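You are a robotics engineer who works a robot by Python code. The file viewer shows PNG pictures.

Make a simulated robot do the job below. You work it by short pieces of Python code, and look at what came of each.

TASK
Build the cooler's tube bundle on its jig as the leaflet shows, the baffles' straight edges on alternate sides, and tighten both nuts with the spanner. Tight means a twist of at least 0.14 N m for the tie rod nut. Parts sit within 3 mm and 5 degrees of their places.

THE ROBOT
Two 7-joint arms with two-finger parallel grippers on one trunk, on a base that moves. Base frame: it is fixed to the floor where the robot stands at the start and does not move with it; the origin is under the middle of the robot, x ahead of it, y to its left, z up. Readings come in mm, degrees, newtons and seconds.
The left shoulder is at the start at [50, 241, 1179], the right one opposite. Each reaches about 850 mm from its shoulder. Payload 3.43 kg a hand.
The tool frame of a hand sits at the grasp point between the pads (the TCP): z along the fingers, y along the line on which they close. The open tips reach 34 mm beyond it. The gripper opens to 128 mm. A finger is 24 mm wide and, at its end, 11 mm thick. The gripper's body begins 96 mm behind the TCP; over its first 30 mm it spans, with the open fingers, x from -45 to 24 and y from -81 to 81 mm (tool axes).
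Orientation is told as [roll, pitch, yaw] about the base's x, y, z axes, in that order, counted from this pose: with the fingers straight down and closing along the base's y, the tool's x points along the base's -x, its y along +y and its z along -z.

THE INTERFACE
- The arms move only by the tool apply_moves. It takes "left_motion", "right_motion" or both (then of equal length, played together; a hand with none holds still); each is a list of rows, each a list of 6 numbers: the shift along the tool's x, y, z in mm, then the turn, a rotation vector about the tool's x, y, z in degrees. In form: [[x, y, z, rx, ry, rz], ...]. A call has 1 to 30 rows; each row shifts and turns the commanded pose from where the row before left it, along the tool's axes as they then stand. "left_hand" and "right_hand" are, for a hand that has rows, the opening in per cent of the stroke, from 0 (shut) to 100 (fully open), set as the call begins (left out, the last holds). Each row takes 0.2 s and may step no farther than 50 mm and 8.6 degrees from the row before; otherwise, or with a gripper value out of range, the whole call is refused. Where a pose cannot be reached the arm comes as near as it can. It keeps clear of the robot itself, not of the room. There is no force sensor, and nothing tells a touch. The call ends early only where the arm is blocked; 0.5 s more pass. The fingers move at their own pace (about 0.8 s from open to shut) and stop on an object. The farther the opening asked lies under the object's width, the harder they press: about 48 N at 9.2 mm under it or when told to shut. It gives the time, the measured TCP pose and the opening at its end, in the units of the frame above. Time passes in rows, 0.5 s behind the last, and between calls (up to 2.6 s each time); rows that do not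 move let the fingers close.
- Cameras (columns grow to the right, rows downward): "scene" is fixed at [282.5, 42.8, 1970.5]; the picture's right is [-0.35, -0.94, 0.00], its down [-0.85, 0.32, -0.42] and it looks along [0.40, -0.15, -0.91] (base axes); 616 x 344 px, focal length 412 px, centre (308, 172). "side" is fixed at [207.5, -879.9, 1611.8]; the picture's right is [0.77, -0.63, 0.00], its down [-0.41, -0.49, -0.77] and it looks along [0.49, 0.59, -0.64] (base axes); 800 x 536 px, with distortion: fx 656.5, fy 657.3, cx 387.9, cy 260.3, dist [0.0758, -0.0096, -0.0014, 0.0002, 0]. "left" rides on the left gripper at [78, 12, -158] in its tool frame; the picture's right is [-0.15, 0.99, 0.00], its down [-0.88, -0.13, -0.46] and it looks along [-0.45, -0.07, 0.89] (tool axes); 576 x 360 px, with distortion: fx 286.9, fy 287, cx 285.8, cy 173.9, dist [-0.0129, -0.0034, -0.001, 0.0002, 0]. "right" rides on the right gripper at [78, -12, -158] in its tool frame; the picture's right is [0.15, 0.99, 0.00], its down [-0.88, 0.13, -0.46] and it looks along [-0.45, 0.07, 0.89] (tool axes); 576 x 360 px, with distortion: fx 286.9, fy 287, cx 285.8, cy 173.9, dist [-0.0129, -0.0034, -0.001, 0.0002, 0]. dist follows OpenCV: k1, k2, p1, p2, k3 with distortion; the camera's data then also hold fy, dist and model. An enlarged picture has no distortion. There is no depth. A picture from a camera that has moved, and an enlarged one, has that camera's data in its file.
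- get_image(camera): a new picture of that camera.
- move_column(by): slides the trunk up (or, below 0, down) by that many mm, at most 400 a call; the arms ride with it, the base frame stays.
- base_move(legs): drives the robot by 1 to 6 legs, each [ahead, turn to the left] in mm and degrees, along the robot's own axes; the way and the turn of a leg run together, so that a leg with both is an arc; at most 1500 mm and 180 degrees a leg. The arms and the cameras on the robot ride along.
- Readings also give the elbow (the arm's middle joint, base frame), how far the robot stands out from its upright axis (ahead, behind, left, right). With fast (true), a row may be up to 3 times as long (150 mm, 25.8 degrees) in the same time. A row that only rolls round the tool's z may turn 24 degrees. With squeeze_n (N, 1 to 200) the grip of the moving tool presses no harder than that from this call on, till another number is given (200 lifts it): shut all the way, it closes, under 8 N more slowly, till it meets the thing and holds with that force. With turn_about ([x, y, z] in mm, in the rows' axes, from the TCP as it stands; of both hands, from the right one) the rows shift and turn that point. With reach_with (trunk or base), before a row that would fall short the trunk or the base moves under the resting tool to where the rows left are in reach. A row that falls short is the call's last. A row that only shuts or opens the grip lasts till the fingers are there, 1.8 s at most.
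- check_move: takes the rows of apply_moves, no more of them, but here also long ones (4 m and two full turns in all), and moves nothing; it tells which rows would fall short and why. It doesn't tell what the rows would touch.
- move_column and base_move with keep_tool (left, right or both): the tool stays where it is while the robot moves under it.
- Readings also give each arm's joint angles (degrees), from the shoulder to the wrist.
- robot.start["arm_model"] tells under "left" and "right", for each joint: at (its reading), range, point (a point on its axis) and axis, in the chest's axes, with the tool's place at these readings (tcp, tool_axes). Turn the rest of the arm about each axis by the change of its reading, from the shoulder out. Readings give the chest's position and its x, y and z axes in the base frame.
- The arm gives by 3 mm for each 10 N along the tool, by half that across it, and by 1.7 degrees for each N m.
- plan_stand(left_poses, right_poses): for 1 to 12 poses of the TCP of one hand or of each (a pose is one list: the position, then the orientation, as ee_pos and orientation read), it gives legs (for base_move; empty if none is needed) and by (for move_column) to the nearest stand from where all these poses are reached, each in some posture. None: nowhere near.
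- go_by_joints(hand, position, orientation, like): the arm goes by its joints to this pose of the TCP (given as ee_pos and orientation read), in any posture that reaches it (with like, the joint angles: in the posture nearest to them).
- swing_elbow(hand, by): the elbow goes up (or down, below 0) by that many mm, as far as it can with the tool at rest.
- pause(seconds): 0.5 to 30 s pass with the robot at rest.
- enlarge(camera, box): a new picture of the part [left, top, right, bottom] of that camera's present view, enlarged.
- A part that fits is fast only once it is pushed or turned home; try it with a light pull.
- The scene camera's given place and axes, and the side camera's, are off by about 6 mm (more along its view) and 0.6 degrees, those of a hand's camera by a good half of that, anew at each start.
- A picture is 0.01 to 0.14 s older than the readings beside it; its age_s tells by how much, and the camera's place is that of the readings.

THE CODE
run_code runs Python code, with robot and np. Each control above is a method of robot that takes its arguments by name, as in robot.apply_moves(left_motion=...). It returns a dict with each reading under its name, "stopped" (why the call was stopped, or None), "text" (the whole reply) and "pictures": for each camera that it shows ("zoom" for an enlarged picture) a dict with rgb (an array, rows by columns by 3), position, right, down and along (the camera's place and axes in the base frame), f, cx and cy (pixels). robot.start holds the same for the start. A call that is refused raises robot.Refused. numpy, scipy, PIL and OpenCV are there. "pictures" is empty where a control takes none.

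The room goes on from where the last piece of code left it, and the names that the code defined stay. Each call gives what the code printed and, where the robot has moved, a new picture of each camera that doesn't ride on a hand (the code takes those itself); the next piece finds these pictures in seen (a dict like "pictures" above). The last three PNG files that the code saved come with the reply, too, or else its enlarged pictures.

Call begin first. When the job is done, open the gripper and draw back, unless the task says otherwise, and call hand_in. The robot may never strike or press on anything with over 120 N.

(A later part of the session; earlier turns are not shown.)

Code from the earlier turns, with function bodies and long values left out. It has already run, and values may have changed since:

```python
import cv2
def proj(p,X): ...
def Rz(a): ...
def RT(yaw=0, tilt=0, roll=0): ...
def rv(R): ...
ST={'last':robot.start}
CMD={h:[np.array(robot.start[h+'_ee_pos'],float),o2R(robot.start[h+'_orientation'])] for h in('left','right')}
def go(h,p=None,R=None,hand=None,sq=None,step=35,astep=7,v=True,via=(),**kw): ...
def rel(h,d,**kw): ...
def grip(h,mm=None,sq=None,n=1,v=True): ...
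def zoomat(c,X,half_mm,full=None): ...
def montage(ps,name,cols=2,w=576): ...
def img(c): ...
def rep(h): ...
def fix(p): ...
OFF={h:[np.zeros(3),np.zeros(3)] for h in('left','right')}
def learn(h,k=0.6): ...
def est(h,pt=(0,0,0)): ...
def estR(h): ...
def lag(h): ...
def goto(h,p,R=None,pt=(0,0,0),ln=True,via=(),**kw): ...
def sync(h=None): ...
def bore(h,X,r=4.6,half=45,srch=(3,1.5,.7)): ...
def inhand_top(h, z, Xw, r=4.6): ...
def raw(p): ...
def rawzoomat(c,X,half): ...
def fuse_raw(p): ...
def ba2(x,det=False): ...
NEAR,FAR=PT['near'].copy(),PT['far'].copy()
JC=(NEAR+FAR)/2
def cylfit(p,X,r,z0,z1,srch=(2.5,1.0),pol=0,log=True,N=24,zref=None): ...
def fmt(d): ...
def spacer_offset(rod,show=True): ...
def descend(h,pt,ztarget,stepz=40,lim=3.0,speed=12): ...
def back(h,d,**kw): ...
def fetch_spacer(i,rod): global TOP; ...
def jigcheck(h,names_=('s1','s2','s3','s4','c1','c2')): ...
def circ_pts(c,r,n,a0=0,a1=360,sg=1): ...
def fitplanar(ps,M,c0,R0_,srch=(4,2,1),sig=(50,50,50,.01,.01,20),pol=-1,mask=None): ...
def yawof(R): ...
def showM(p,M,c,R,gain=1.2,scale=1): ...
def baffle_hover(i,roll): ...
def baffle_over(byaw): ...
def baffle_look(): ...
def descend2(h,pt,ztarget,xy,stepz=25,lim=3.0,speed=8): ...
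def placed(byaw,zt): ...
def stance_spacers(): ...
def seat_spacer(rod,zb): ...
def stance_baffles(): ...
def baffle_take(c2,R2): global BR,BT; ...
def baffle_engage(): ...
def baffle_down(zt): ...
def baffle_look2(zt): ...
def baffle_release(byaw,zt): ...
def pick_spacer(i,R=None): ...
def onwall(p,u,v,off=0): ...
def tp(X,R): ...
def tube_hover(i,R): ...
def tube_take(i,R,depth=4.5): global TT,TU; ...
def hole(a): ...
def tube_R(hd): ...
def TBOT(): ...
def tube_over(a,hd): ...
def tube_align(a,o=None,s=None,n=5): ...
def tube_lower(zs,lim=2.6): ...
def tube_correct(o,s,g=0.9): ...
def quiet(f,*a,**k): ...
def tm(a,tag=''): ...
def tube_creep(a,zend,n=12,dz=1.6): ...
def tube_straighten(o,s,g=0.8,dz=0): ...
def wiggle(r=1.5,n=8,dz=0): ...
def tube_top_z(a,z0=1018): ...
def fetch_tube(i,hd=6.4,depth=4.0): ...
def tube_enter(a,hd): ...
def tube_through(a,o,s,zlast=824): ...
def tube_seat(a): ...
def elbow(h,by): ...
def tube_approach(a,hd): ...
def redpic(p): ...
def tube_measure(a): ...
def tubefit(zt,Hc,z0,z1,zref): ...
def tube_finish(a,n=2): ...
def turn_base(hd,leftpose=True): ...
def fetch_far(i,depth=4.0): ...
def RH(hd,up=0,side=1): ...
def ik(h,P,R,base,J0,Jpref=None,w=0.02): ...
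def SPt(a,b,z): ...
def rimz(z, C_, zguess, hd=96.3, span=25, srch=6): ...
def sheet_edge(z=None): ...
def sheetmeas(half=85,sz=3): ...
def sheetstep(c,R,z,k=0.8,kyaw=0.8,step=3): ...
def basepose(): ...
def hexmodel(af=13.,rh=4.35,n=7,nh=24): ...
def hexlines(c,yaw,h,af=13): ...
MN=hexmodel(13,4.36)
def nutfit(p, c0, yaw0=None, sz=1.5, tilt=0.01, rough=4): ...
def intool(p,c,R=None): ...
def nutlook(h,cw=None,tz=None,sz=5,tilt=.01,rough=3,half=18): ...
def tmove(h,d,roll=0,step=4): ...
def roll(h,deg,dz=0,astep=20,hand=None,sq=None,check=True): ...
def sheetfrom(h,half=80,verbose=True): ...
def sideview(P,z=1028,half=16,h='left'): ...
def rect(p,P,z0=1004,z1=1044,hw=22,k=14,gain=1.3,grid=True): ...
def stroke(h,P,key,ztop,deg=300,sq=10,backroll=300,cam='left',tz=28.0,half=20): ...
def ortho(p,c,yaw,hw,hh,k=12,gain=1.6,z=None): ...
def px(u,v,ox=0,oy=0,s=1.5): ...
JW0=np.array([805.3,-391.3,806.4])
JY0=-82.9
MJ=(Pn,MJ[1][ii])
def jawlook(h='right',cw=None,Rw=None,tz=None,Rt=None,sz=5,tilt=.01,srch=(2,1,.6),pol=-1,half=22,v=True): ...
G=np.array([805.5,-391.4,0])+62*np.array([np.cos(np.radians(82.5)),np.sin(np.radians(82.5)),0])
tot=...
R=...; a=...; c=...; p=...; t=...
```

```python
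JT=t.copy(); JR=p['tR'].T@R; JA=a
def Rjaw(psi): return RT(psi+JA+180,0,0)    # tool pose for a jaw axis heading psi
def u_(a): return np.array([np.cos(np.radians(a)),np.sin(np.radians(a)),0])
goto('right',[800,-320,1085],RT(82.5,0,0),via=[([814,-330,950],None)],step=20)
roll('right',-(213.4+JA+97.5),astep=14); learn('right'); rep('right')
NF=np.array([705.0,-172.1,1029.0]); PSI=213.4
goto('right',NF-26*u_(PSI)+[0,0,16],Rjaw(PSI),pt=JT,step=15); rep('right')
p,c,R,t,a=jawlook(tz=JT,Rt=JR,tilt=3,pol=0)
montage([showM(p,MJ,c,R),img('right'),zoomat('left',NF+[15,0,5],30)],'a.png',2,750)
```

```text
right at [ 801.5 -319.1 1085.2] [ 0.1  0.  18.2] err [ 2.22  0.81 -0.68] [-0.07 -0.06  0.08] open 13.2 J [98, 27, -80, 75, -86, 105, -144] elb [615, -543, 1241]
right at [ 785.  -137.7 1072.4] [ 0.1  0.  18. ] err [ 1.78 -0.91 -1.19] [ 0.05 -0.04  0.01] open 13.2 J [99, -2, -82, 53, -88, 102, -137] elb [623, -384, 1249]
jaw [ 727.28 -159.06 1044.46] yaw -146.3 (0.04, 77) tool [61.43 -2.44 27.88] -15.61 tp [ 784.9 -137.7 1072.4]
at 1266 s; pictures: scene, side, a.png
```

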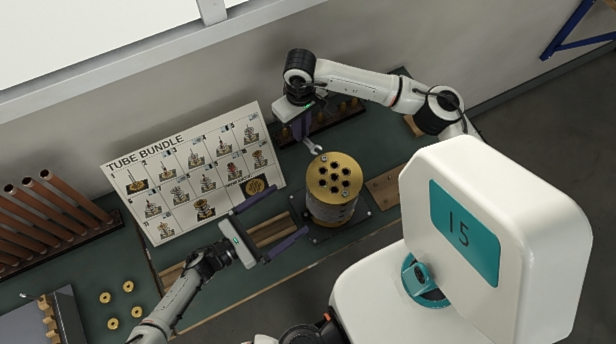

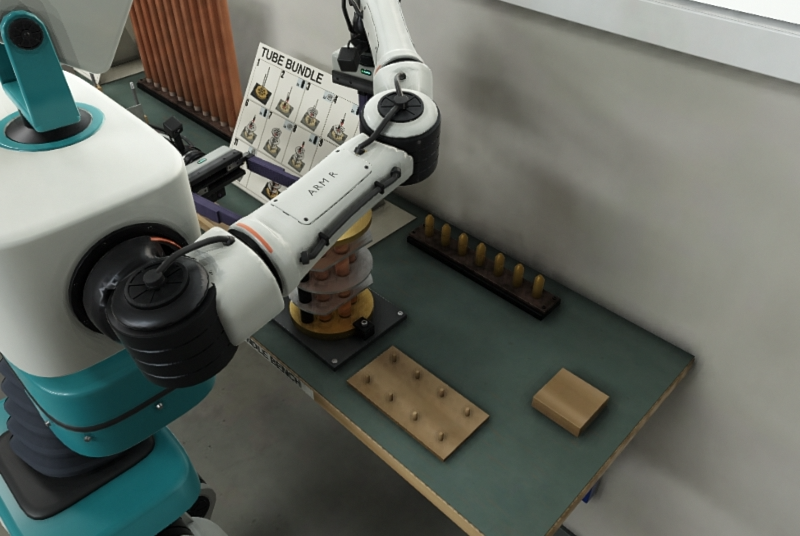

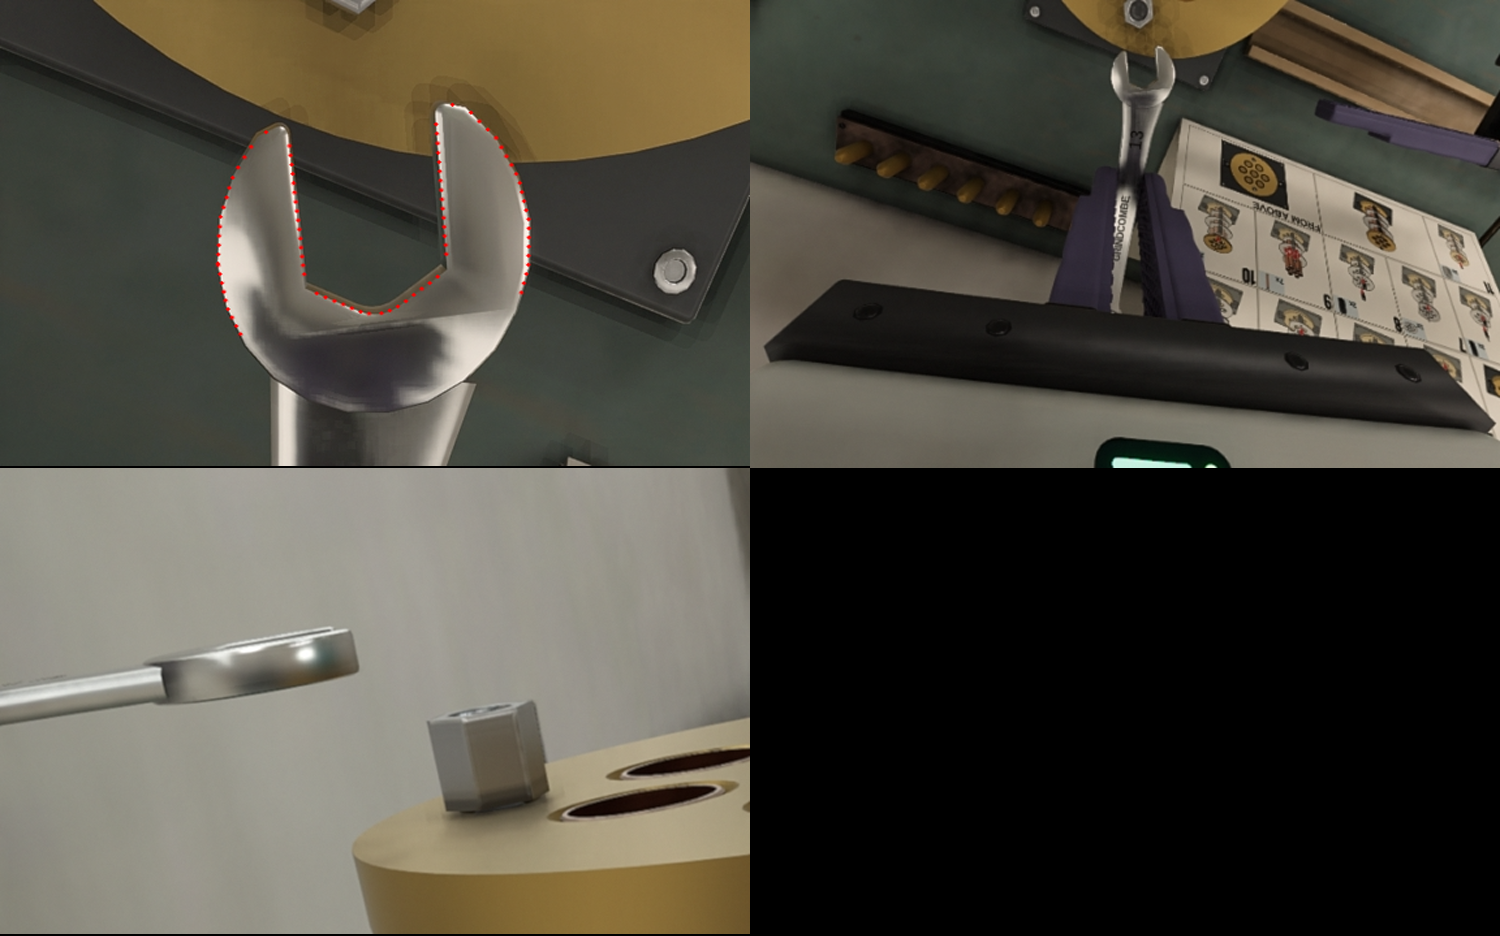

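```python
def spanlook(N,dist=0,v=True,nyaw=None):
    f=img('right'); cj=f['tp']+f['tR']@JT; Rj=f['tR']@JR
    p=zoomat('right',cj+Rj[:,0]*dist*.5,22,full=f)
    c,R,q=fitplanar([p],MJo if dist<12 else MJ,cj,Rj,srch=(1,.6,.4),sig=(50,50,.15,.01,.01,20),pol=0)
    cn,Rn,qn=nutfit(p,N,yaw0=nyaw,sz=.5,rough=2.4)
    d=R.T@(cn-c); da=(yawof(Rn)+30-yawof(R)+30)%60-30
    t=intool(p,c); Rt_=p['tR'].T@R; a=np.degrees(np.arctan2(Rt_[1,0],Rt_[0,0]))
    if v: print('nut in jaw',d.round(2),'ang',round(da,2),'| nut',cn.round(1),'yaw',round(yawof(Rn),2),qn,'| jaw yaw',round(yawof(R),2),'tool',t[:2].round(2),round(a,2),q)
    return dict(p=p,c=c,R=R,cn=cn,Rn=Rn,d=d,da=da,t=t,a=a)
m=(np.abs(MJ[0][:,1])>7.6); MJo=(MJ[0][m],MJ[1][m])
def showS(s):
    im=showM(s['p'],MJ,s['c'],s['R'])
    for q in np.round(proj(s['p'],s['cn']+MN[0]@s['Rn'].T)*16).astype(int): cv2.circle(im,(int(q[0]),int(q[1])),14,(0,255,0),-1,cv2.LINE_AA,4)
    return im
def jmove(d,dyaw=0,step=2,astep=3):
    # d in the jaw's frame (x out of the jaw, z up); dyaw counter-clockwise about the jaw's centre
    cp,cR=CMD['right']; pc=cp+cR@JT; Rj=Rz(yawof(cR@JR)); Rn=Rz(dyaw)@cR
    go('right',pc+Rj@np.array(d,float)-Rn@JT,Rn,step=step,astep=astep,v=False)
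goto('right',NF-22*u_(PSI)+[0,0,3],Rjaw(PSI),pt=JT,step=4)
s=spanlook(NF,22)
jmove([s['d'][0]-20,s['d'][1]*.7,s['d'][2]-2],s['da']*.8)
s=spanlook(NF,20)
montage([showS(s),rect(zoomat('left',NF+[5,0,-4],22),FAR,hw=30,z0=1008,z1=1042,k=12)],'a.png',2,750)
```

```text
nut in jaw [20.99  1.07 -3.59] ang -0.48 | nut [ 704.  -173.2 1029.1] yaw 3.2 (0.11, 66) | jaw yaw -146.32 tool [61.45 -2.45] -15.61 (0.05, 77)
nut in jaw [20.85  0.14  3.28] ang -0.26 | nut [ 704.  -173.2 1029.1] yaw 3.0 (0.09, 66) | jaw yaw -146.74 tool [61.45 -2.45] -15.66 (0.05, 76)
at 1269 s; pictures: scene, side, a.png
```

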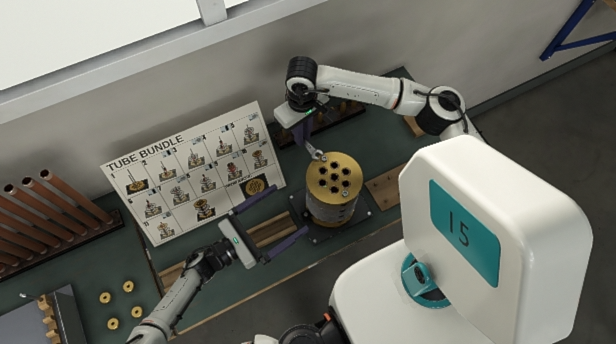

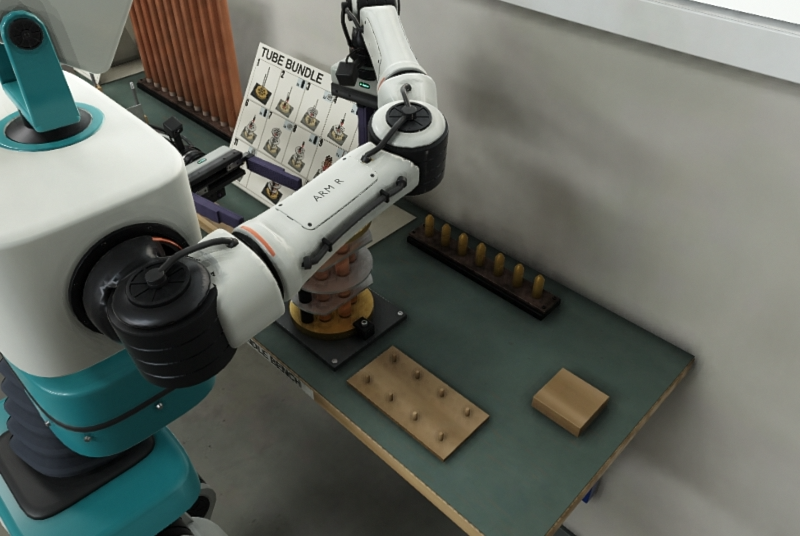

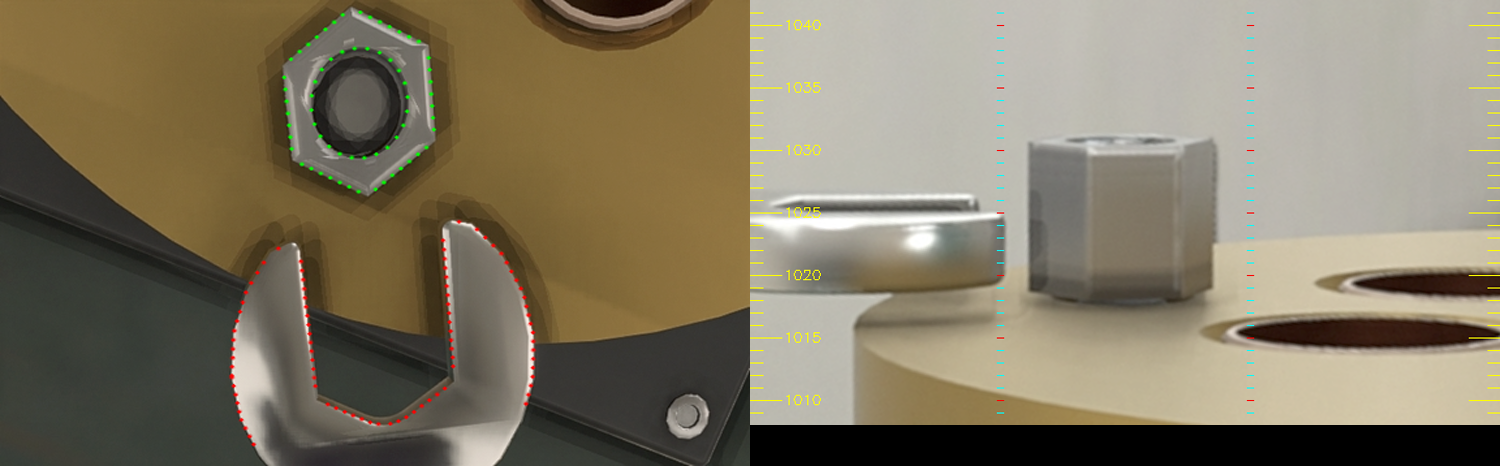

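```python
NF=np.array([704.2,-173.0,1029.1])
jmove([3,s['d'][1]*.5,2.2],s['da']*.5)
s=spanlook(NF,17)
z1=zoomat('left',NF+[5,0,-4],22)
for tgt in (13.5,9,4.5,1.2):
    jmove([s['d'][0]-tgt,s['d'][1]*.6,0],0,step=1.5)
    s=spanlook(NF,tgt,nyaw=yawof(s['Rn']))
    if s['d'][0]-tgt>2: print('halt'); break
montage([showS(s),rect(z1,FAR,hw=30,z0=1008,z1=1042,k=12),s['p'],rect(zoomat('left',NF+[5,0,-4],22),FAR,hw=30,z0=1008,z1=1042,k=12)],'a.png',2,750)
```

```text
nut in jaw [18.7  -0.41  1.63] ang -0.15 | nut [ 703.5 -172.3 1029.2] yaw 3.05 (0.07, 66) | jaw yaw -146.8 tool [61.44 -2.45] -15.64 (0.04, 77)
nut in jaw [12.5   0.2  -0.05] ang -0.12 | nut [ 704.6 -172.4 1029.2] yaw 3.12 (0.12, 64) | jaw yaw -146.76 tool [61.44 -2.47] -15.57 (0.03, 76)
nut in jaw [ 9.64 -0.06 -0.52] ang -0.11 | nut [ 703.9 -173.  1029.2] yaw 3.07 (0.12, 65) | jaw yaw -146.82 tool [61.44 -2.48] -15.6 (0.03, 39)
nut in jaw [4.52 0.2  1.22] ang -0.05 | nut [ 704.5 -173.1 1029.2] yaw 3.11 (0.09, 66) | jaw yaw -146.84 tool [61.45 -2.49] -15.47 (0.03, 39)
nut in jaw [ 0.98 -0.04  0.97] ang -0.24 | nut [ 704.2 -172.9 1029.1] yaw 2.97 (0.07, 66) | jaw yaw -146.79 tool [61.42 -2.49] -15.64 (0.03, 39)
at 1275 s; pictures: scene, side, a.png
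```

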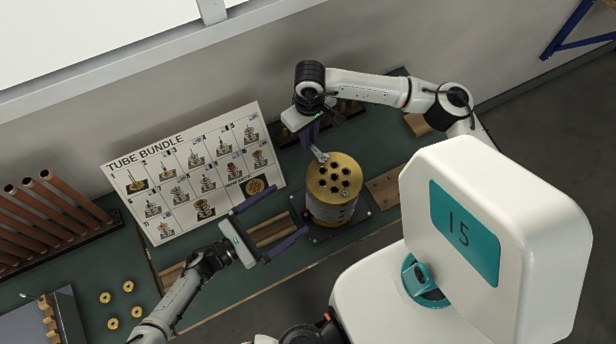

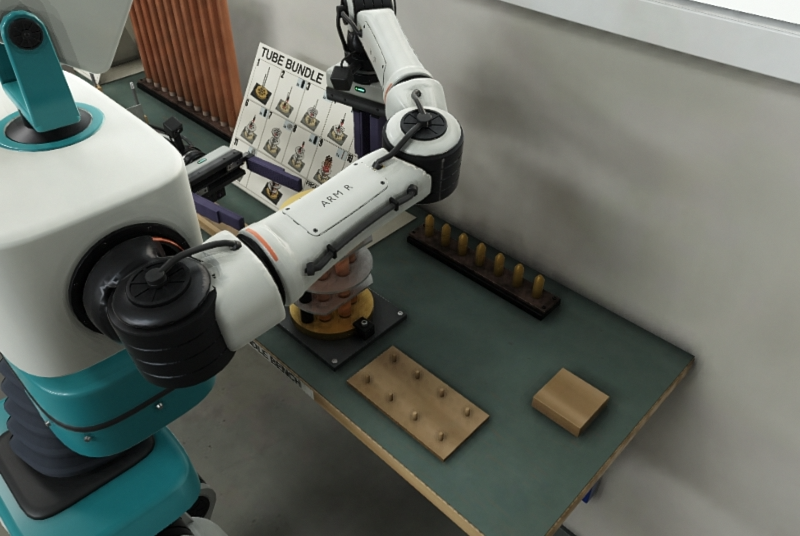

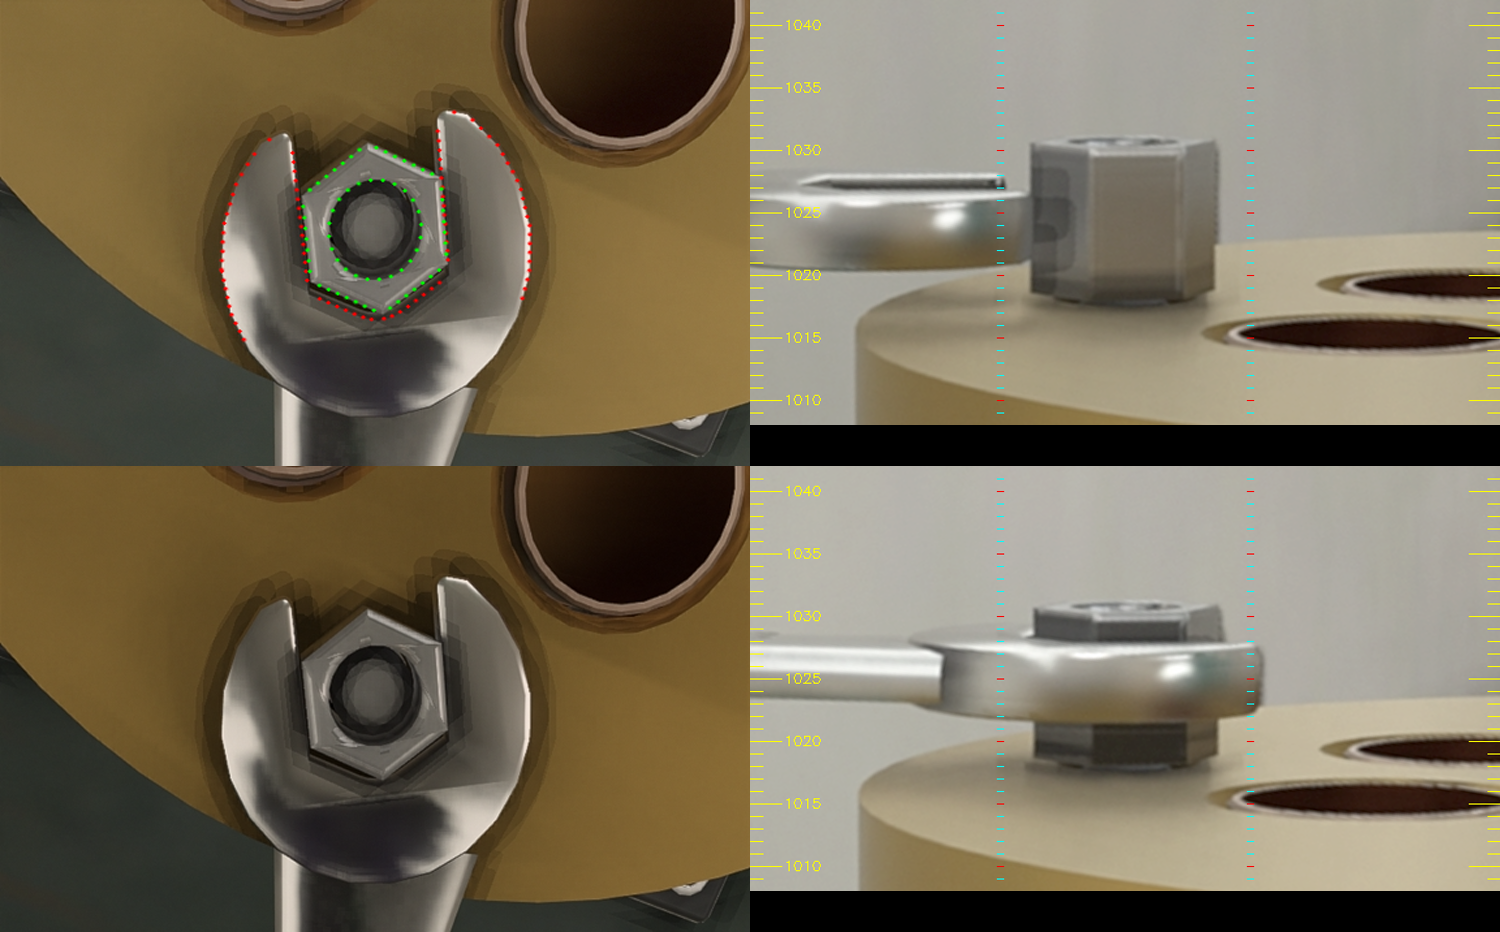

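```python
import math
def wrap(a,m=360): return (a+m/2)%m-m/2
def swing(deg,dz=0,dx=0,dy=0,astep=2.5):
    cp,cR=CMD['right']; piv=JT+JR@np.array([1.0,0,0]); pc=cp+cR@piv; n=max(1,int(np.ceil(abs(deg)/astep)))
    Rj=Rz(yawof(cR@JR)); via=[]
    for i in range(1,n+1):
        Rn=Rz(-deg*i/n)@cR; via.append((pc+Rj@np.array([dx,dy,dz])*i/n-Rn@piv,Rn))
    go('right',via[-1][0],via[-1][1],via=via[:-1],v=False,astep=8,step=30)
def logstep(N,tot,prev=None):
    ny=None if prev is None else yawof(Rz(0)@CMD['right'][1]@JR)+30+prev['da']
    s=spanlook(N,1,v=False,nyaw=ny); p=s['p']
    cp,cR=CMD['right']; dl=cR.T@(p['tp']-cp-OFF['right'][0]); dth=rv(p['tR']@cR.T)-OFF['right'][1]
    s.update(tot=tot,dth=dth[2],dl=dl,nyaw=yawof(s['Rn']))
    print(f"{tot:6.1f} lagyaw {dth[2]:5.2f} lag(tool) {dl.round(1)} jawtool y {s['t'][1]:.2f} x {s['t'][0]:.2f} a {s['a']:.2f} | nut-in-jaw {s['d'].round(2)} da {s['da']:.2f} nutyaw {s['nyaw']%60:.2f} nut {s['cn'][:2].round(1)}")
    return s
LF=[logstep(NF,0)]
tot=0
for dg in (8,10,10,10,10,8,6):
    swing(dg,dz=-.6 if tot==0 else 0); tot+=dg
    LF.append(logstep(NF,tot,LF[-1]))
    if LF[-1]['dth']-LF[0]['dth']>1.0: print('resist'); break
montage([showS(LF[-1]),rect(zoomat('left',NF+[0,0,-4],22),FAR,hw=30,z0=1008,z1=1042,k=12)],'a.png',2,750)
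```

```text
0.0 lagyaw  0.04 lag(tool) [-0.6 -0.   0.9] jawtool y -2.49 x 61.43 a -15.65 | nut-in-jaw [ 0.97 -0.04  0.97] da -0.03 nutyaw 3.19 nut [ 704.2 -172.9]
   8.0 lagyaw -0.34 lag(tool) [-0.3  0.7  1.4] jawtool y -2.49 x 61.42 a -15.74 | nut-in-jaw [0.77 0.03 1.91] da 1.64 nutyaw 56.57 nut [ 704.  -172.1]
  18.0 lagyaw -0.50 lag(tool) [-0.5 -0.1 -0.6] jawtool y -2.49 x 61.41 a -15.85 | nut-in-jaw [ 0.87 -0.09 -0.2 ] da 1.62 nutyaw 46.49 nut [ 704.1 -172.8]
  28.0 lagyaw -0.07 lag(tool) [-1.1  1.4 -0. ] jawtool y -2.50 x 61.41 a -15.52 | nut-in-jaw [0.9  0.   0.71] da 3.29 nutyaw 38.26 nut [ 705.1 -172. ]
  38.0 lagyaw -0.12 lag(tool) [-0.1  1.9  0.4] jawtool y -2.51 x 61.45 a -15.31 | nut-in-jaw [0.79 0.   1.06] da 3.58 nutyaw 28.31 nut [ 704.5 -171.4]
  48.0 lagyaw -0.27 lag(tool) [0.2 1.1 0.1] jawtool y -2.54 x 61.44 a -15.43 | nut-in-jaw [ 0.77 -0.04  0.92] da 3.45 nutyaw 18.13 nut [ 704.2 -171.9]
  56.0 lagyaw -0.03 lag(tool) [-0.6  2.2  1.2] jawtool y -2.56 x 61.43 a -15.47 | nut-in-jaw [1.31 0.02 1.8 ] da 3.02 nutyaw 9.98 nut [ 704.9 -171.9]
  62.0 lagyaw -0.27 lag(tool) [-0.6  1.9 -0.5] jawtool y -2.58 x 61.43 a -15.55 | nut-in-jaw [ 1.39 -0.06  0.33] da 3.28 nutyaw 4.09 nut [ 705.1 -171.9]
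at 1283 s; pictures: scene, side, a.png
```

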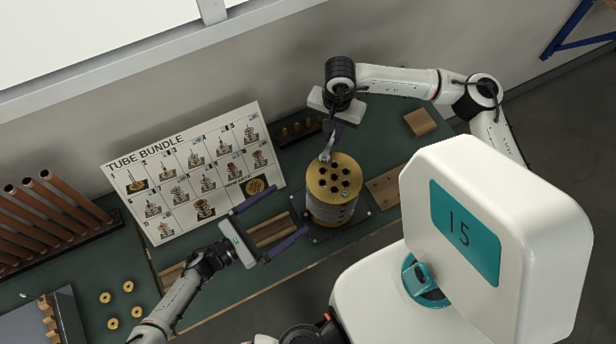

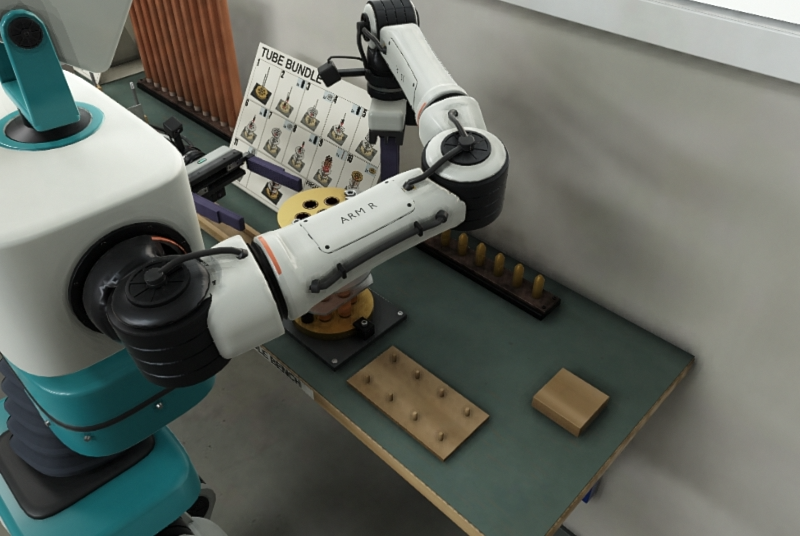

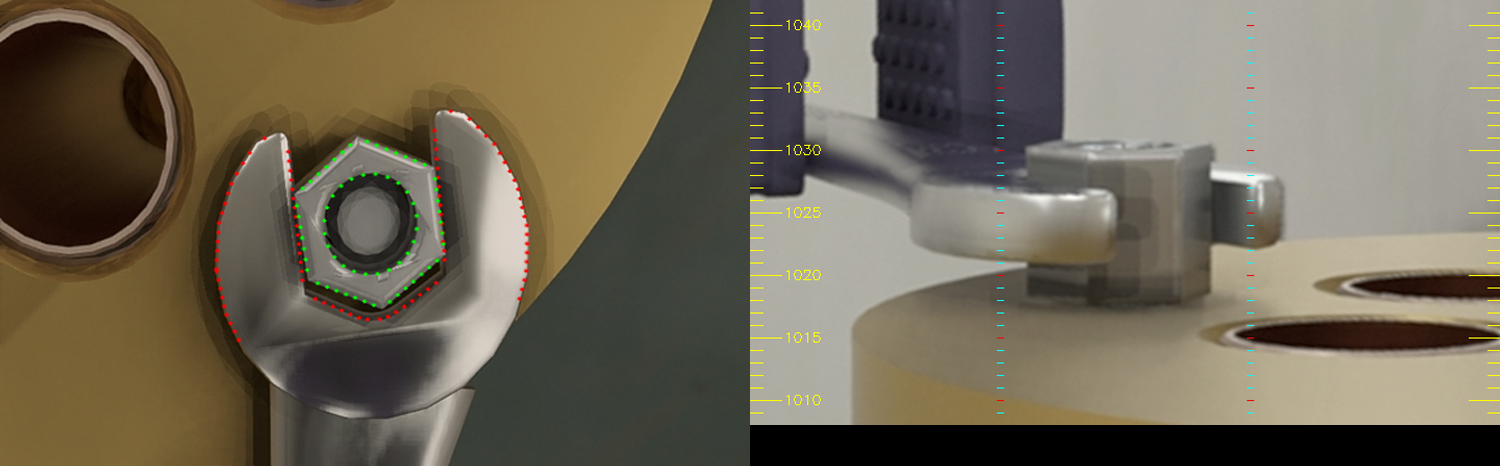

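```python
for i in range(12):
    swing(4,dy=-.7 if i==0 else 0,dz=-.5 if i==0 else 0,astep=2); tot+=4
    LF.append(logstep(NF,tot,LF[-1]))
    if LF[-1]['dth']>0.55 or LF[-1]['t'][1]<-3.0: print('resist'); break
montage([showS(LF[-1]),rect(zoomat('left',NF+[0,0,-4],22),FAR,hw=30,z0=1008,z1=1042,k=12)],'a.png',2,750)
```

```text
66.0 lagyaw  0.12 lag(tool) [-0.1  1.2  0.6] jawtool y -2.56 x 61.45 a -15.51 | nut-in-jaw [0.91 0.02 1.72] da 3.02 nutyaw 0.17 nut [ 704.6 -172. ]
  70.0 lagyaw  0.25 lag(tool) [-0.7  1.9 -0. ] jawtool y -2.58 x 61.41 a -15.52 | nut-in-jaw [ 1.15 -0.01  1.53] da 2.87 nutyaw 56.18 nut [ 705.3 -172.2]
  74.0 lagyaw -0.03 lag(tool) [-0.9  1.2  0.3] jawtool y -2.60 x 61.43 a -15.63 | nut-in-jaw [ 1.72 -0.03  1.58] da 3.29 nutyaw 52.42 nut [ 704.6 -172.2]
  78.0 lagyaw  0.12 lag(tool) [-1.8  1.2  1.5] jawtool y -2.60 x 61.43 a -15.67 | nut-in-jaw [2.27 0.03 2.74] da 3.19 nutyaw 48.50 nut [ 704.5 -172.8]
  82.0 lagyaw -0.19 lag(tool) [-1.2  1.1 -0.5] jawtool y -2.60 x 61.42 a -15.66 | nut-in-jaw [ 2.55 -0.04  0.81] da 3.34 nutyaw 44.34 nut [ 704.4 -171.9]
  86.0 lagyaw -0.02 lag(tool) [-0.8  2.1 -0.7] jawtool y -2.61 x 61.41 a -15.84 | nut-in-jaw [ 2.54 -0.02  0.82] da 2.86 nutyaw 40.21 nut [ 704.9 -171.4]
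  90.0 lagyaw -0.24 lag(tool) [-1.1  0.6  0.1] jawtool y -2.62 x 61.40 a -15.79 | nut-in-jaw [ 2.17 -0.08  1.08] da 3.38 nutyaw 36.47 nut [ 704.2 -172.2]
  94.0 lagyaw  0.16 lag(tool) [-1.   0.9  0. ] jawtool y -2.62 x 61.41 a -15.72 | nut-in-jaw [ 2.09 -0.07  1.12] da 3.47 nutyaw 32.88 nut [ 704.  -172.3]
  98.0 lagyaw -0.00 lag(tool) [-0.1  1.5  1.5] jawtool y -2.61 x 61.40 a -15.66 | nut-in-jaw [1.83 0.04 2.97] da 3.15 nutyaw 28.34 nut [ 704.6 -171.7]
 102.0 lagyaw  0.02 lag(tool) [-0.5  2.   2. ] jawtool y -2.62 x 61.41 a -15.59 | nut-in-jaw [1.63 0.03 3.08] da 3.28 nutyaw 24.43 nut [ 705.3 -172.2]
 106.0 lagyaw  0.12 lag(tool) [-1.2  1.3  0.9] jawtool y -2.63 x 61.41 a -15.58 | nut-in-jaw [ 3.05 -0.    1.92] da 3.25 nutyaw 20.48 nut [ 704.1 -171.6]
 110.0 lagyaw -0.05 lag(tool) [-2.2  0.7  0.9] jawtool y -2.64 x 61.39 a -15.68 | nut-in-jaw [ 3.16 -0.02  1.97] da 3.32 nutyaw 16.48 nut [ 703.7 -172.5]
at 1292 s; pictures: scene, side, a.png
```

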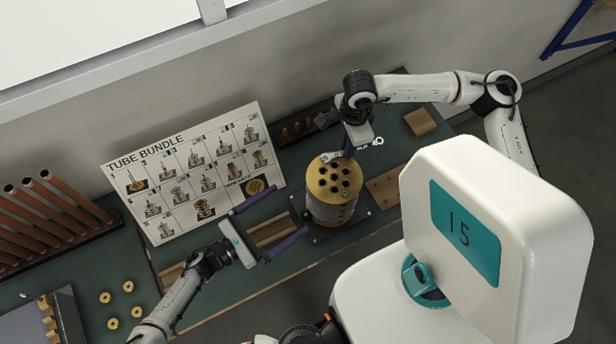

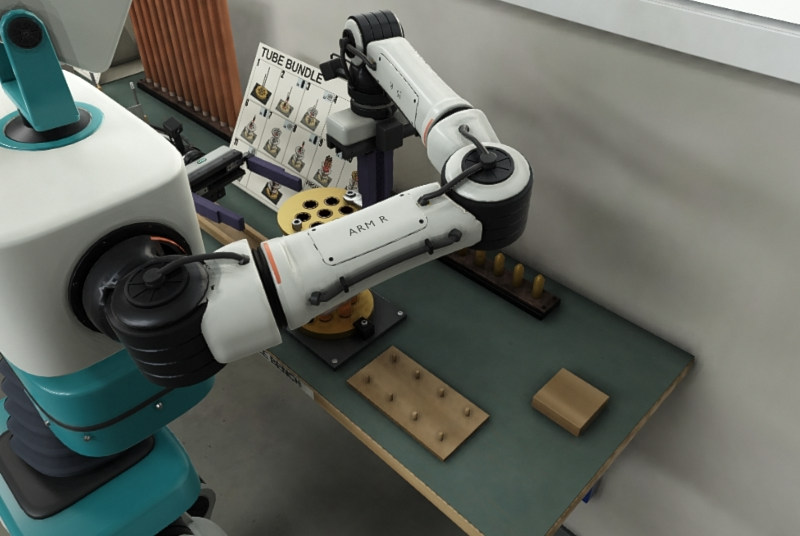

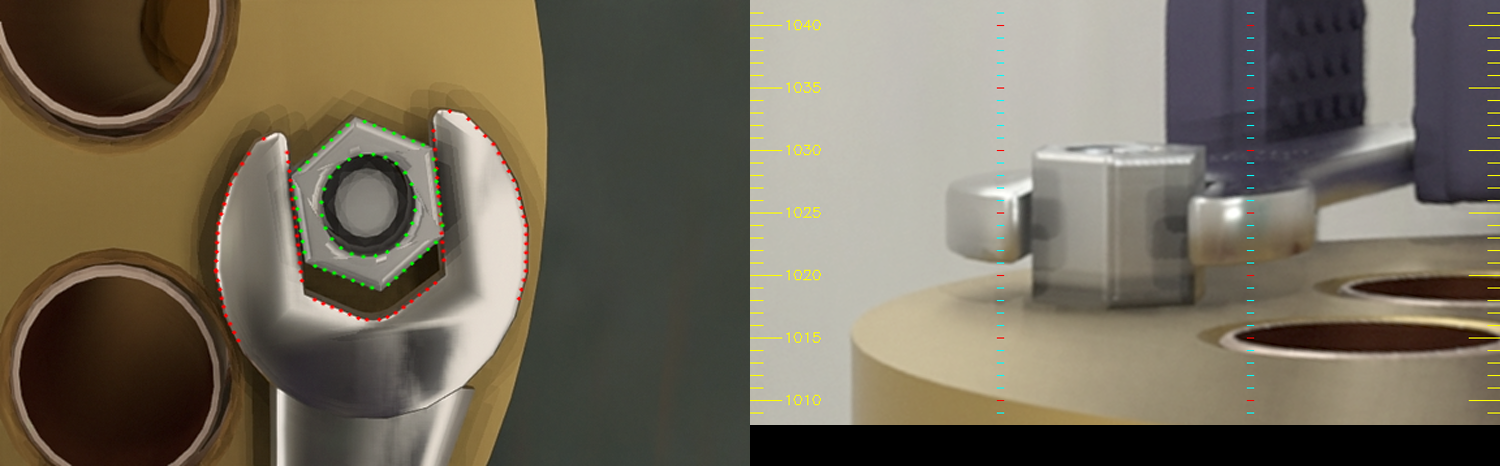

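```python
for i in range(12):
    dx=np.clip((LF[-1]['d'][0]-1.1)*.6,-.5,1.5)
    swing(4,dx=dx,astep=2); tot+=4
    LF.append(logstep(NF,tot,LF[-1]))
    if LF[-1]['dth']>0.55 or LF[-1]['t'][1]<-3.0: print('resist'); break
montage([showS(LF[-1]),rect(zoomat('left',NF+[0,0,-4],22),FAR,hw=30,z0=1008,z1=1042,k=12)],'a.png',2,750)
```

```text
114.0 lagyaw -0.05 lag(tool) [-1.7  1.6  0.3] jawtool y -2.62 x 61.41 a -15.47 | nut-in-jaw [0.9  0.02 1.48] da 2.66 nutyaw 11.61 nut [ 704.7 -173.1]
 118.0 lagyaw  0.04 lag(tool) [-0.5  1.9  0.2] jawtool y -2.63 x 61.40 a -15.54 | nut-in-jaw [ 0.89 -0.    1.7 ] da 3.17 nutyaw 8.28 nut [ 705.  -172.4]
 122.0 lagyaw -0.15 lag(tool) [-0.9  1.5  1.3] jawtool y -2.63 x 61.40 a -15.56 | nut-in-jaw [ 1.44 -0.02  2.37] da 3.37 nutyaw 4.32 nut [ 704.7 -172.2]
 126.0 lagyaw  0.07 lag(tool) [-0.3  1.3  1.2] jawtool y -2.63 x 61.39 a -15.57 | nut-in-jaw [ 1.54 -0.    2.81] da 3.06 nutyaw 0.23 nut [ 704.4 -171.4]
 130.0 lagyaw -0.08 lag(tool) [0.1 1.3 1.2] jawtool y -2.63 x 61.39 a -15.53 | nut-in-jaw [ 0.88 -0.    2.76] da 3.19 nutyaw 56.16 nut [ 704.6 -171.6]
 134.0 lagyaw -0.05 lag(tool) [0.  2.3 0.7] jawtool y -2.61 x 61.40 a -15.48 | nut-in-jaw [ 0.85 -0.05  1.84] da 3.61 nutyaw 52.57 nut [ 705.5 -172.2]
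 138.0 lagyaw -0.05 lag(tool) [-0.8  1.4  0.4] jawtool y -2.62 x 61.39 a -15.53 | nut-in-jaw [ 1.57 -0.05  1.76] da 3.10 nutyaw 48.10 nut [ 704.3 -172.1]
 142.0 lagyaw -0.00 lag(tool) [0.  2.3 0.2] jawtool y -2.62 x 61.39 a -15.52 | nut-in-jaw [ 1.3  -0.05  1.77] da 3.33 nutyaw 44.37 nut [ 705.5 -172. ]
 146.0 lagyaw -0.18 lag(tool) [-0.8  2.   0.7] jawtool y -2.61 x 61.38 a -15.55 | nut-in-jaw [1.11 0.   1.96] da 3.39 nutyaw 40.29 nut [ 704.7 -172.5]
 150.0 lagyaw -0.15 lag(tool) [-0.4  1.9  0.4] jawtool y -2.61 x 61.39 a -15.48 | nut-in-jaw [0.92 0.02 1.68] da 3.39 nutyaw 36.24 nut [ 704.6 -172.4]
 154.0 lagyaw  0.07 lag(tool) [-1.6  2.2  0.5] jawtool y -2.61 x 61.39 a -15.47 | nut-in-jaw [0.95 0.02 1.67] da 3.60 nutyaw 32.67 nut [ 703.8 -173.5]
 158.0 lagyaw  0.00 lag(tool) [0.8 1.8 0.4] jawtool y -2.59 x 61.39 a -15.48 | nut-in-jaw [0.89 0.   1.46] da 3.57 nutyaw 28.58 nut [ 705.2 -171.8]
at 1302 s; pictures: scene, side, a.png
```

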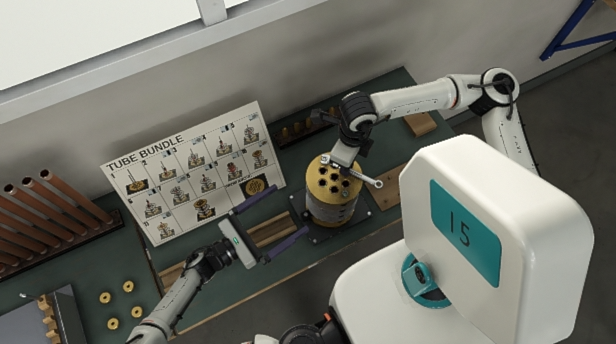

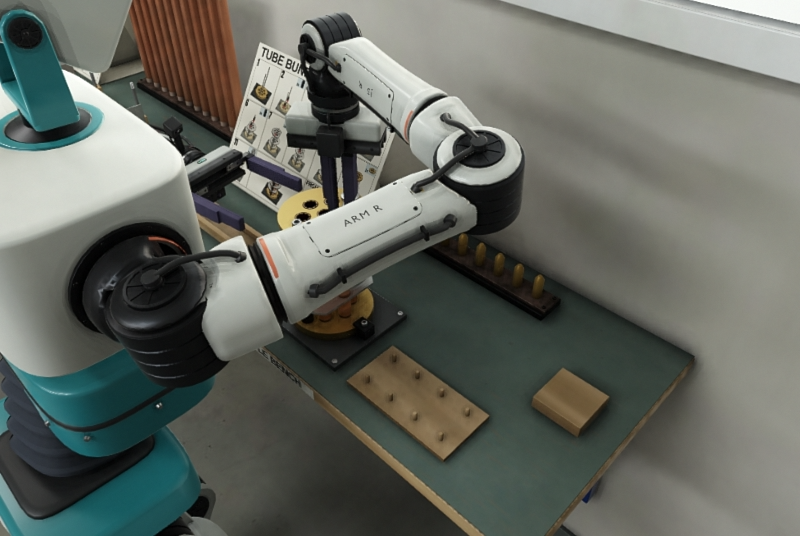

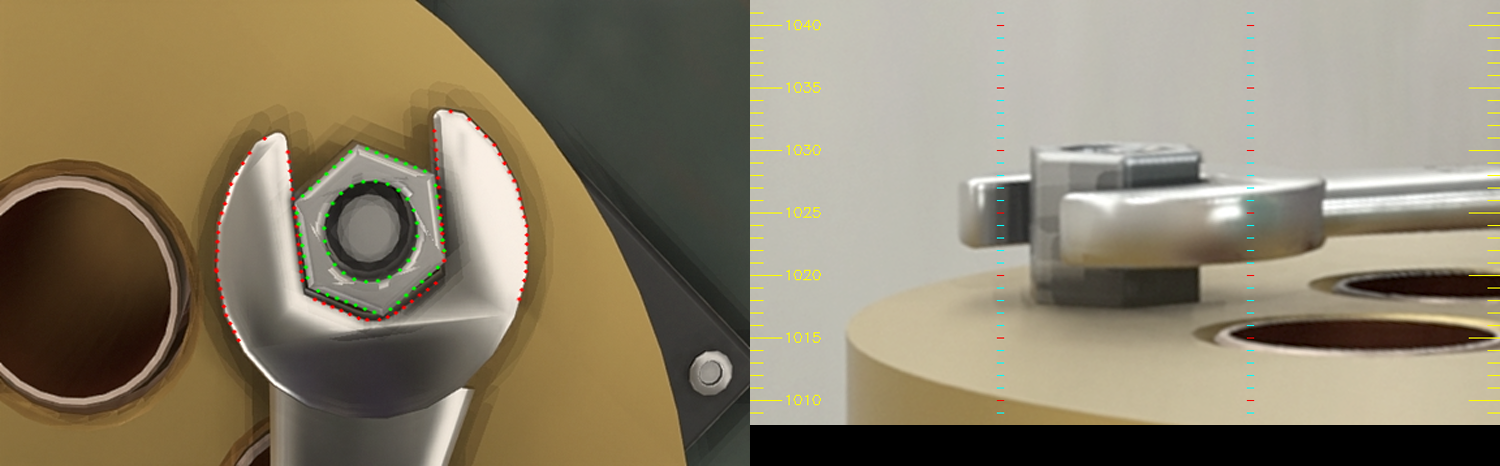

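```python
znow=zoomat('left',NF+[0,0,-6],16)
def nutwire(c,yaw,h=12):
    V=[np.array(c)+Rz(yaw+30+60*k)@[7.5,0,0] for k in range(7)]
    return [V,[v-[0,0,h] for v in V]]
ims=[]
for z_,yw in ((z1,3.1),(znow,28.6)):
    ims.append(rect(z_,FAR,z0=1010,z1=1034,hw=20,k=22,gain=1.2))
montage(ims,'a.png',2,880)
print(z1['position'],znow['position'],z1['f'],znow['f'])
```

```text
[ 573.81  130.37 1056.05] [ 573.55  130.12 1056.16] 1702.7 1702.7
at 1302 s; pictures: a.png
```

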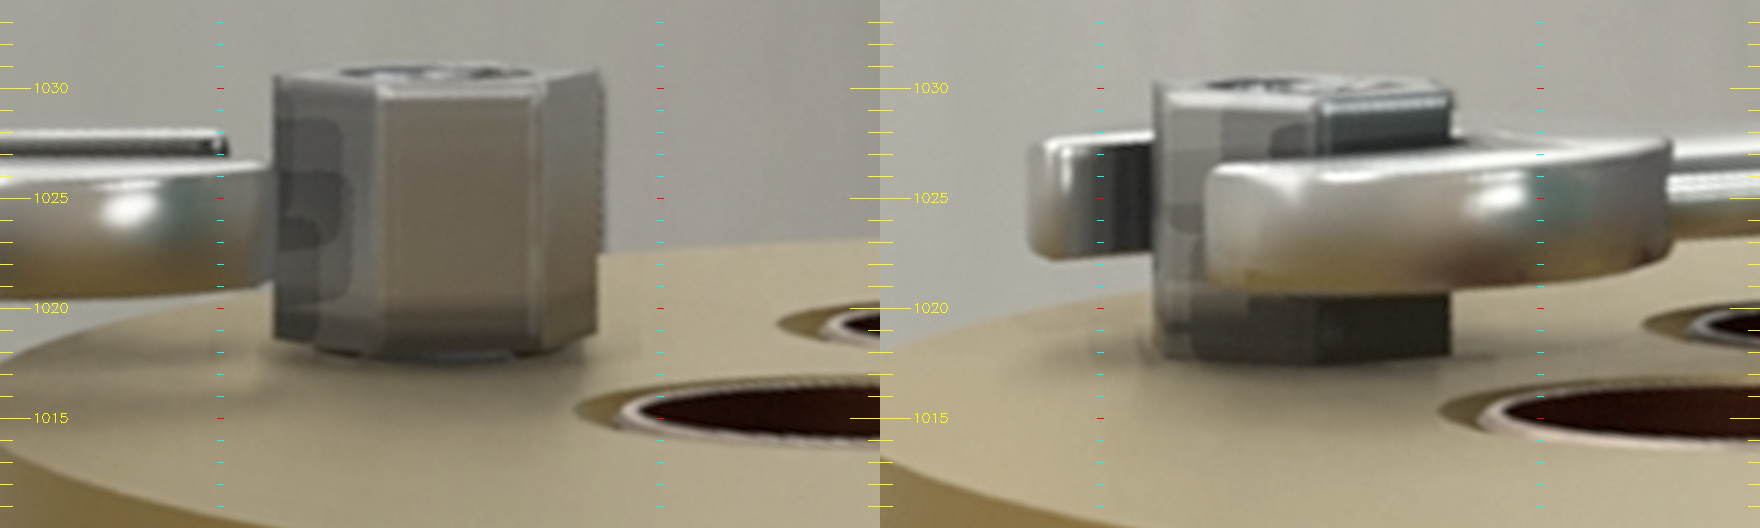

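```python
print(yawof(estR('right')))
for i in range(4):
    dx=np.clip((LF[-1]['d'][0]-1.1)*.6,-.5,1.5)
    swing(4,dx=dx,astep=2); tot+=4
    LF.append(logstep(NF,tot,LF[-1]))
    if LF[-1]['dth']>0.55 or LF[-1]['t'][1]<-3.0: print('resist'); break
montage([showS(LF[-1]),rect(zoomat('left',NF+[0,0,-4],22),FAR,hw=30,z0=1008,z1=1042,k=12),img('left'),zoomat('left',[JC[0],JC[1],1025],50)],'a.png',2,750)
```

```text
39.52871394129711
 162.0 lagyaw  0.03 lag(tool) [0.4 1.4 0.5] jawtool y -2.59 x 61.40 a -15.51 | nut-in-jaw [0.9  0.02 1.72] da 3.63 nutyaw 24.70 nut [ 704.5 -172. ]
 166.0 lagyaw  0.06 lag(tool) [ 0.7  2.3 -0. ] jawtool y -2.58 x 61.40 a -15.51 | nut-in-jaw [0.88 0.01 1.14] da 3.54 nutyaw 20.63 nut [ 705.1 -172.6]
 170.0 lagyaw  0.12 lag(tool) [ 0.3  2.  -0.1] jawtool y -2.59 x 61.40 a -15.54 | nut-in-jaw [ 0.87 -0.    1.03] da 3.78 nutyaw 16.96 nut [ 704.3 -172.8]
 174.0 lagyaw -0.23 lag(tool) [1.5 1.2 0.2] jawtool y -2.58 x 61.41 a -15.57 | nut-in-jaw [0.89 0.04 1.53] da 3.51 nutyaw 12.38 nut [ 705. -172.]
at 1304 s; pictures: scene, side, a.png
```

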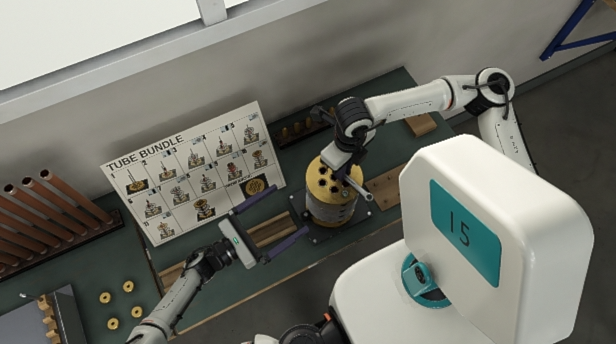

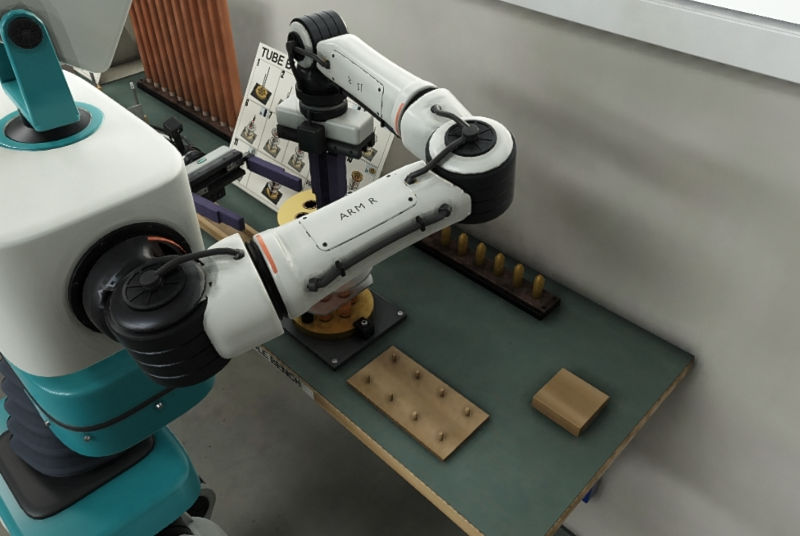

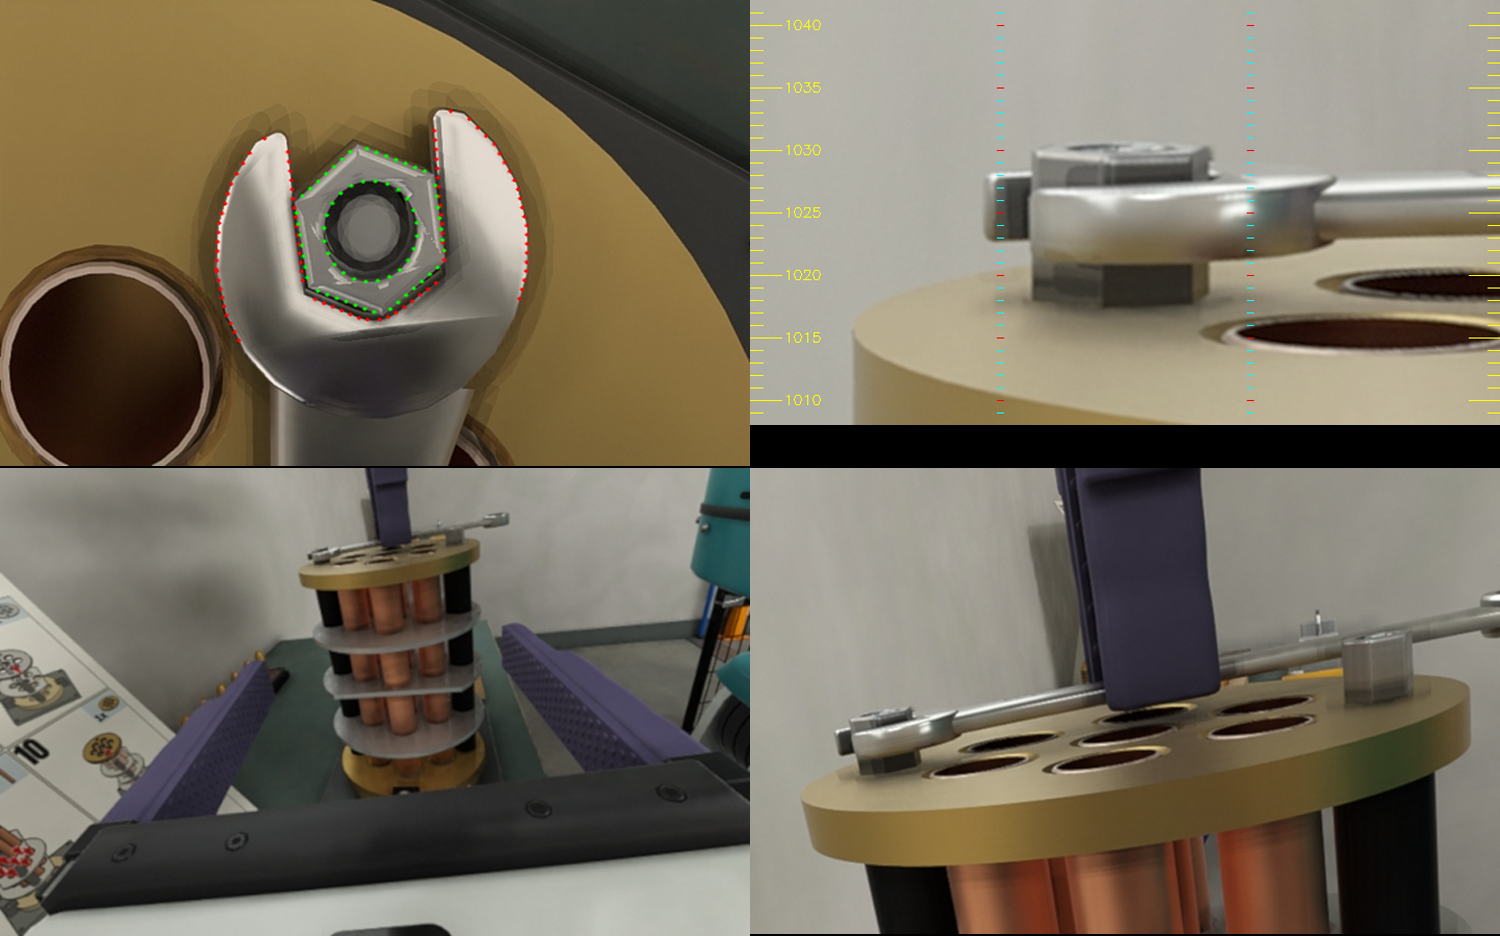

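```python
def disengage(N,s):
    swing(-s['da']*.9,astep=1.5)
    s2=spanlook(N,1,nyaw=yawof(s['Rn']))
    jmove([-9,0,0],step=1.5); s3=spanlook(N,10,nyaw=yawof(s['Rn']))
    jmove([-11,0,0],step=2.5); s4=spanlook(N,20,nyaw=yawof(s['Rn']))
    jmove([0,0,22],step=6)
    return s4
s=disengage(NF,LF[-1])
zF1=zoomat('left',NF+[0,0,-6],16)
montage([rect(z1,FAR,z0=1010,z1=1034,hw=20,k=22,gain=1.2),rect(zF1,FAR,z0=1010,z1=1034,hw=20,k=22,gain=1.2),showS(s)],'a.png',2,880)
```

```text
nut in jaw [ 0.92 -0.13  2.63] ang 0.86 | nut [ 705.2 -171.1 1029.1] yaw 72.79 (0.05, 66) | jaw yaw 41.93 tool [61.41 -2.58] -15.53 (0.04, 45)
nut in jaw [10.   -0.07  1.84] ang 0.78 | nut [ 704.8 -171.9 1029.1] yaw 72.85 (0.07, 66) | jaw yaw 42.07 tool [61.42 -2.59] -15.61 (0.03, 45)
nut in jaw [20.85 -0.83  2.02] ang -0.15 | nut [ 704.5 -172.2 1029. ] yaw 72.09 (0.15, 66) | jaw yaw 42.24 tool [61.44 -2.6 ] -15.72 (0.03, 89)
at 1311 s; pictures: scene, side, a.png
```

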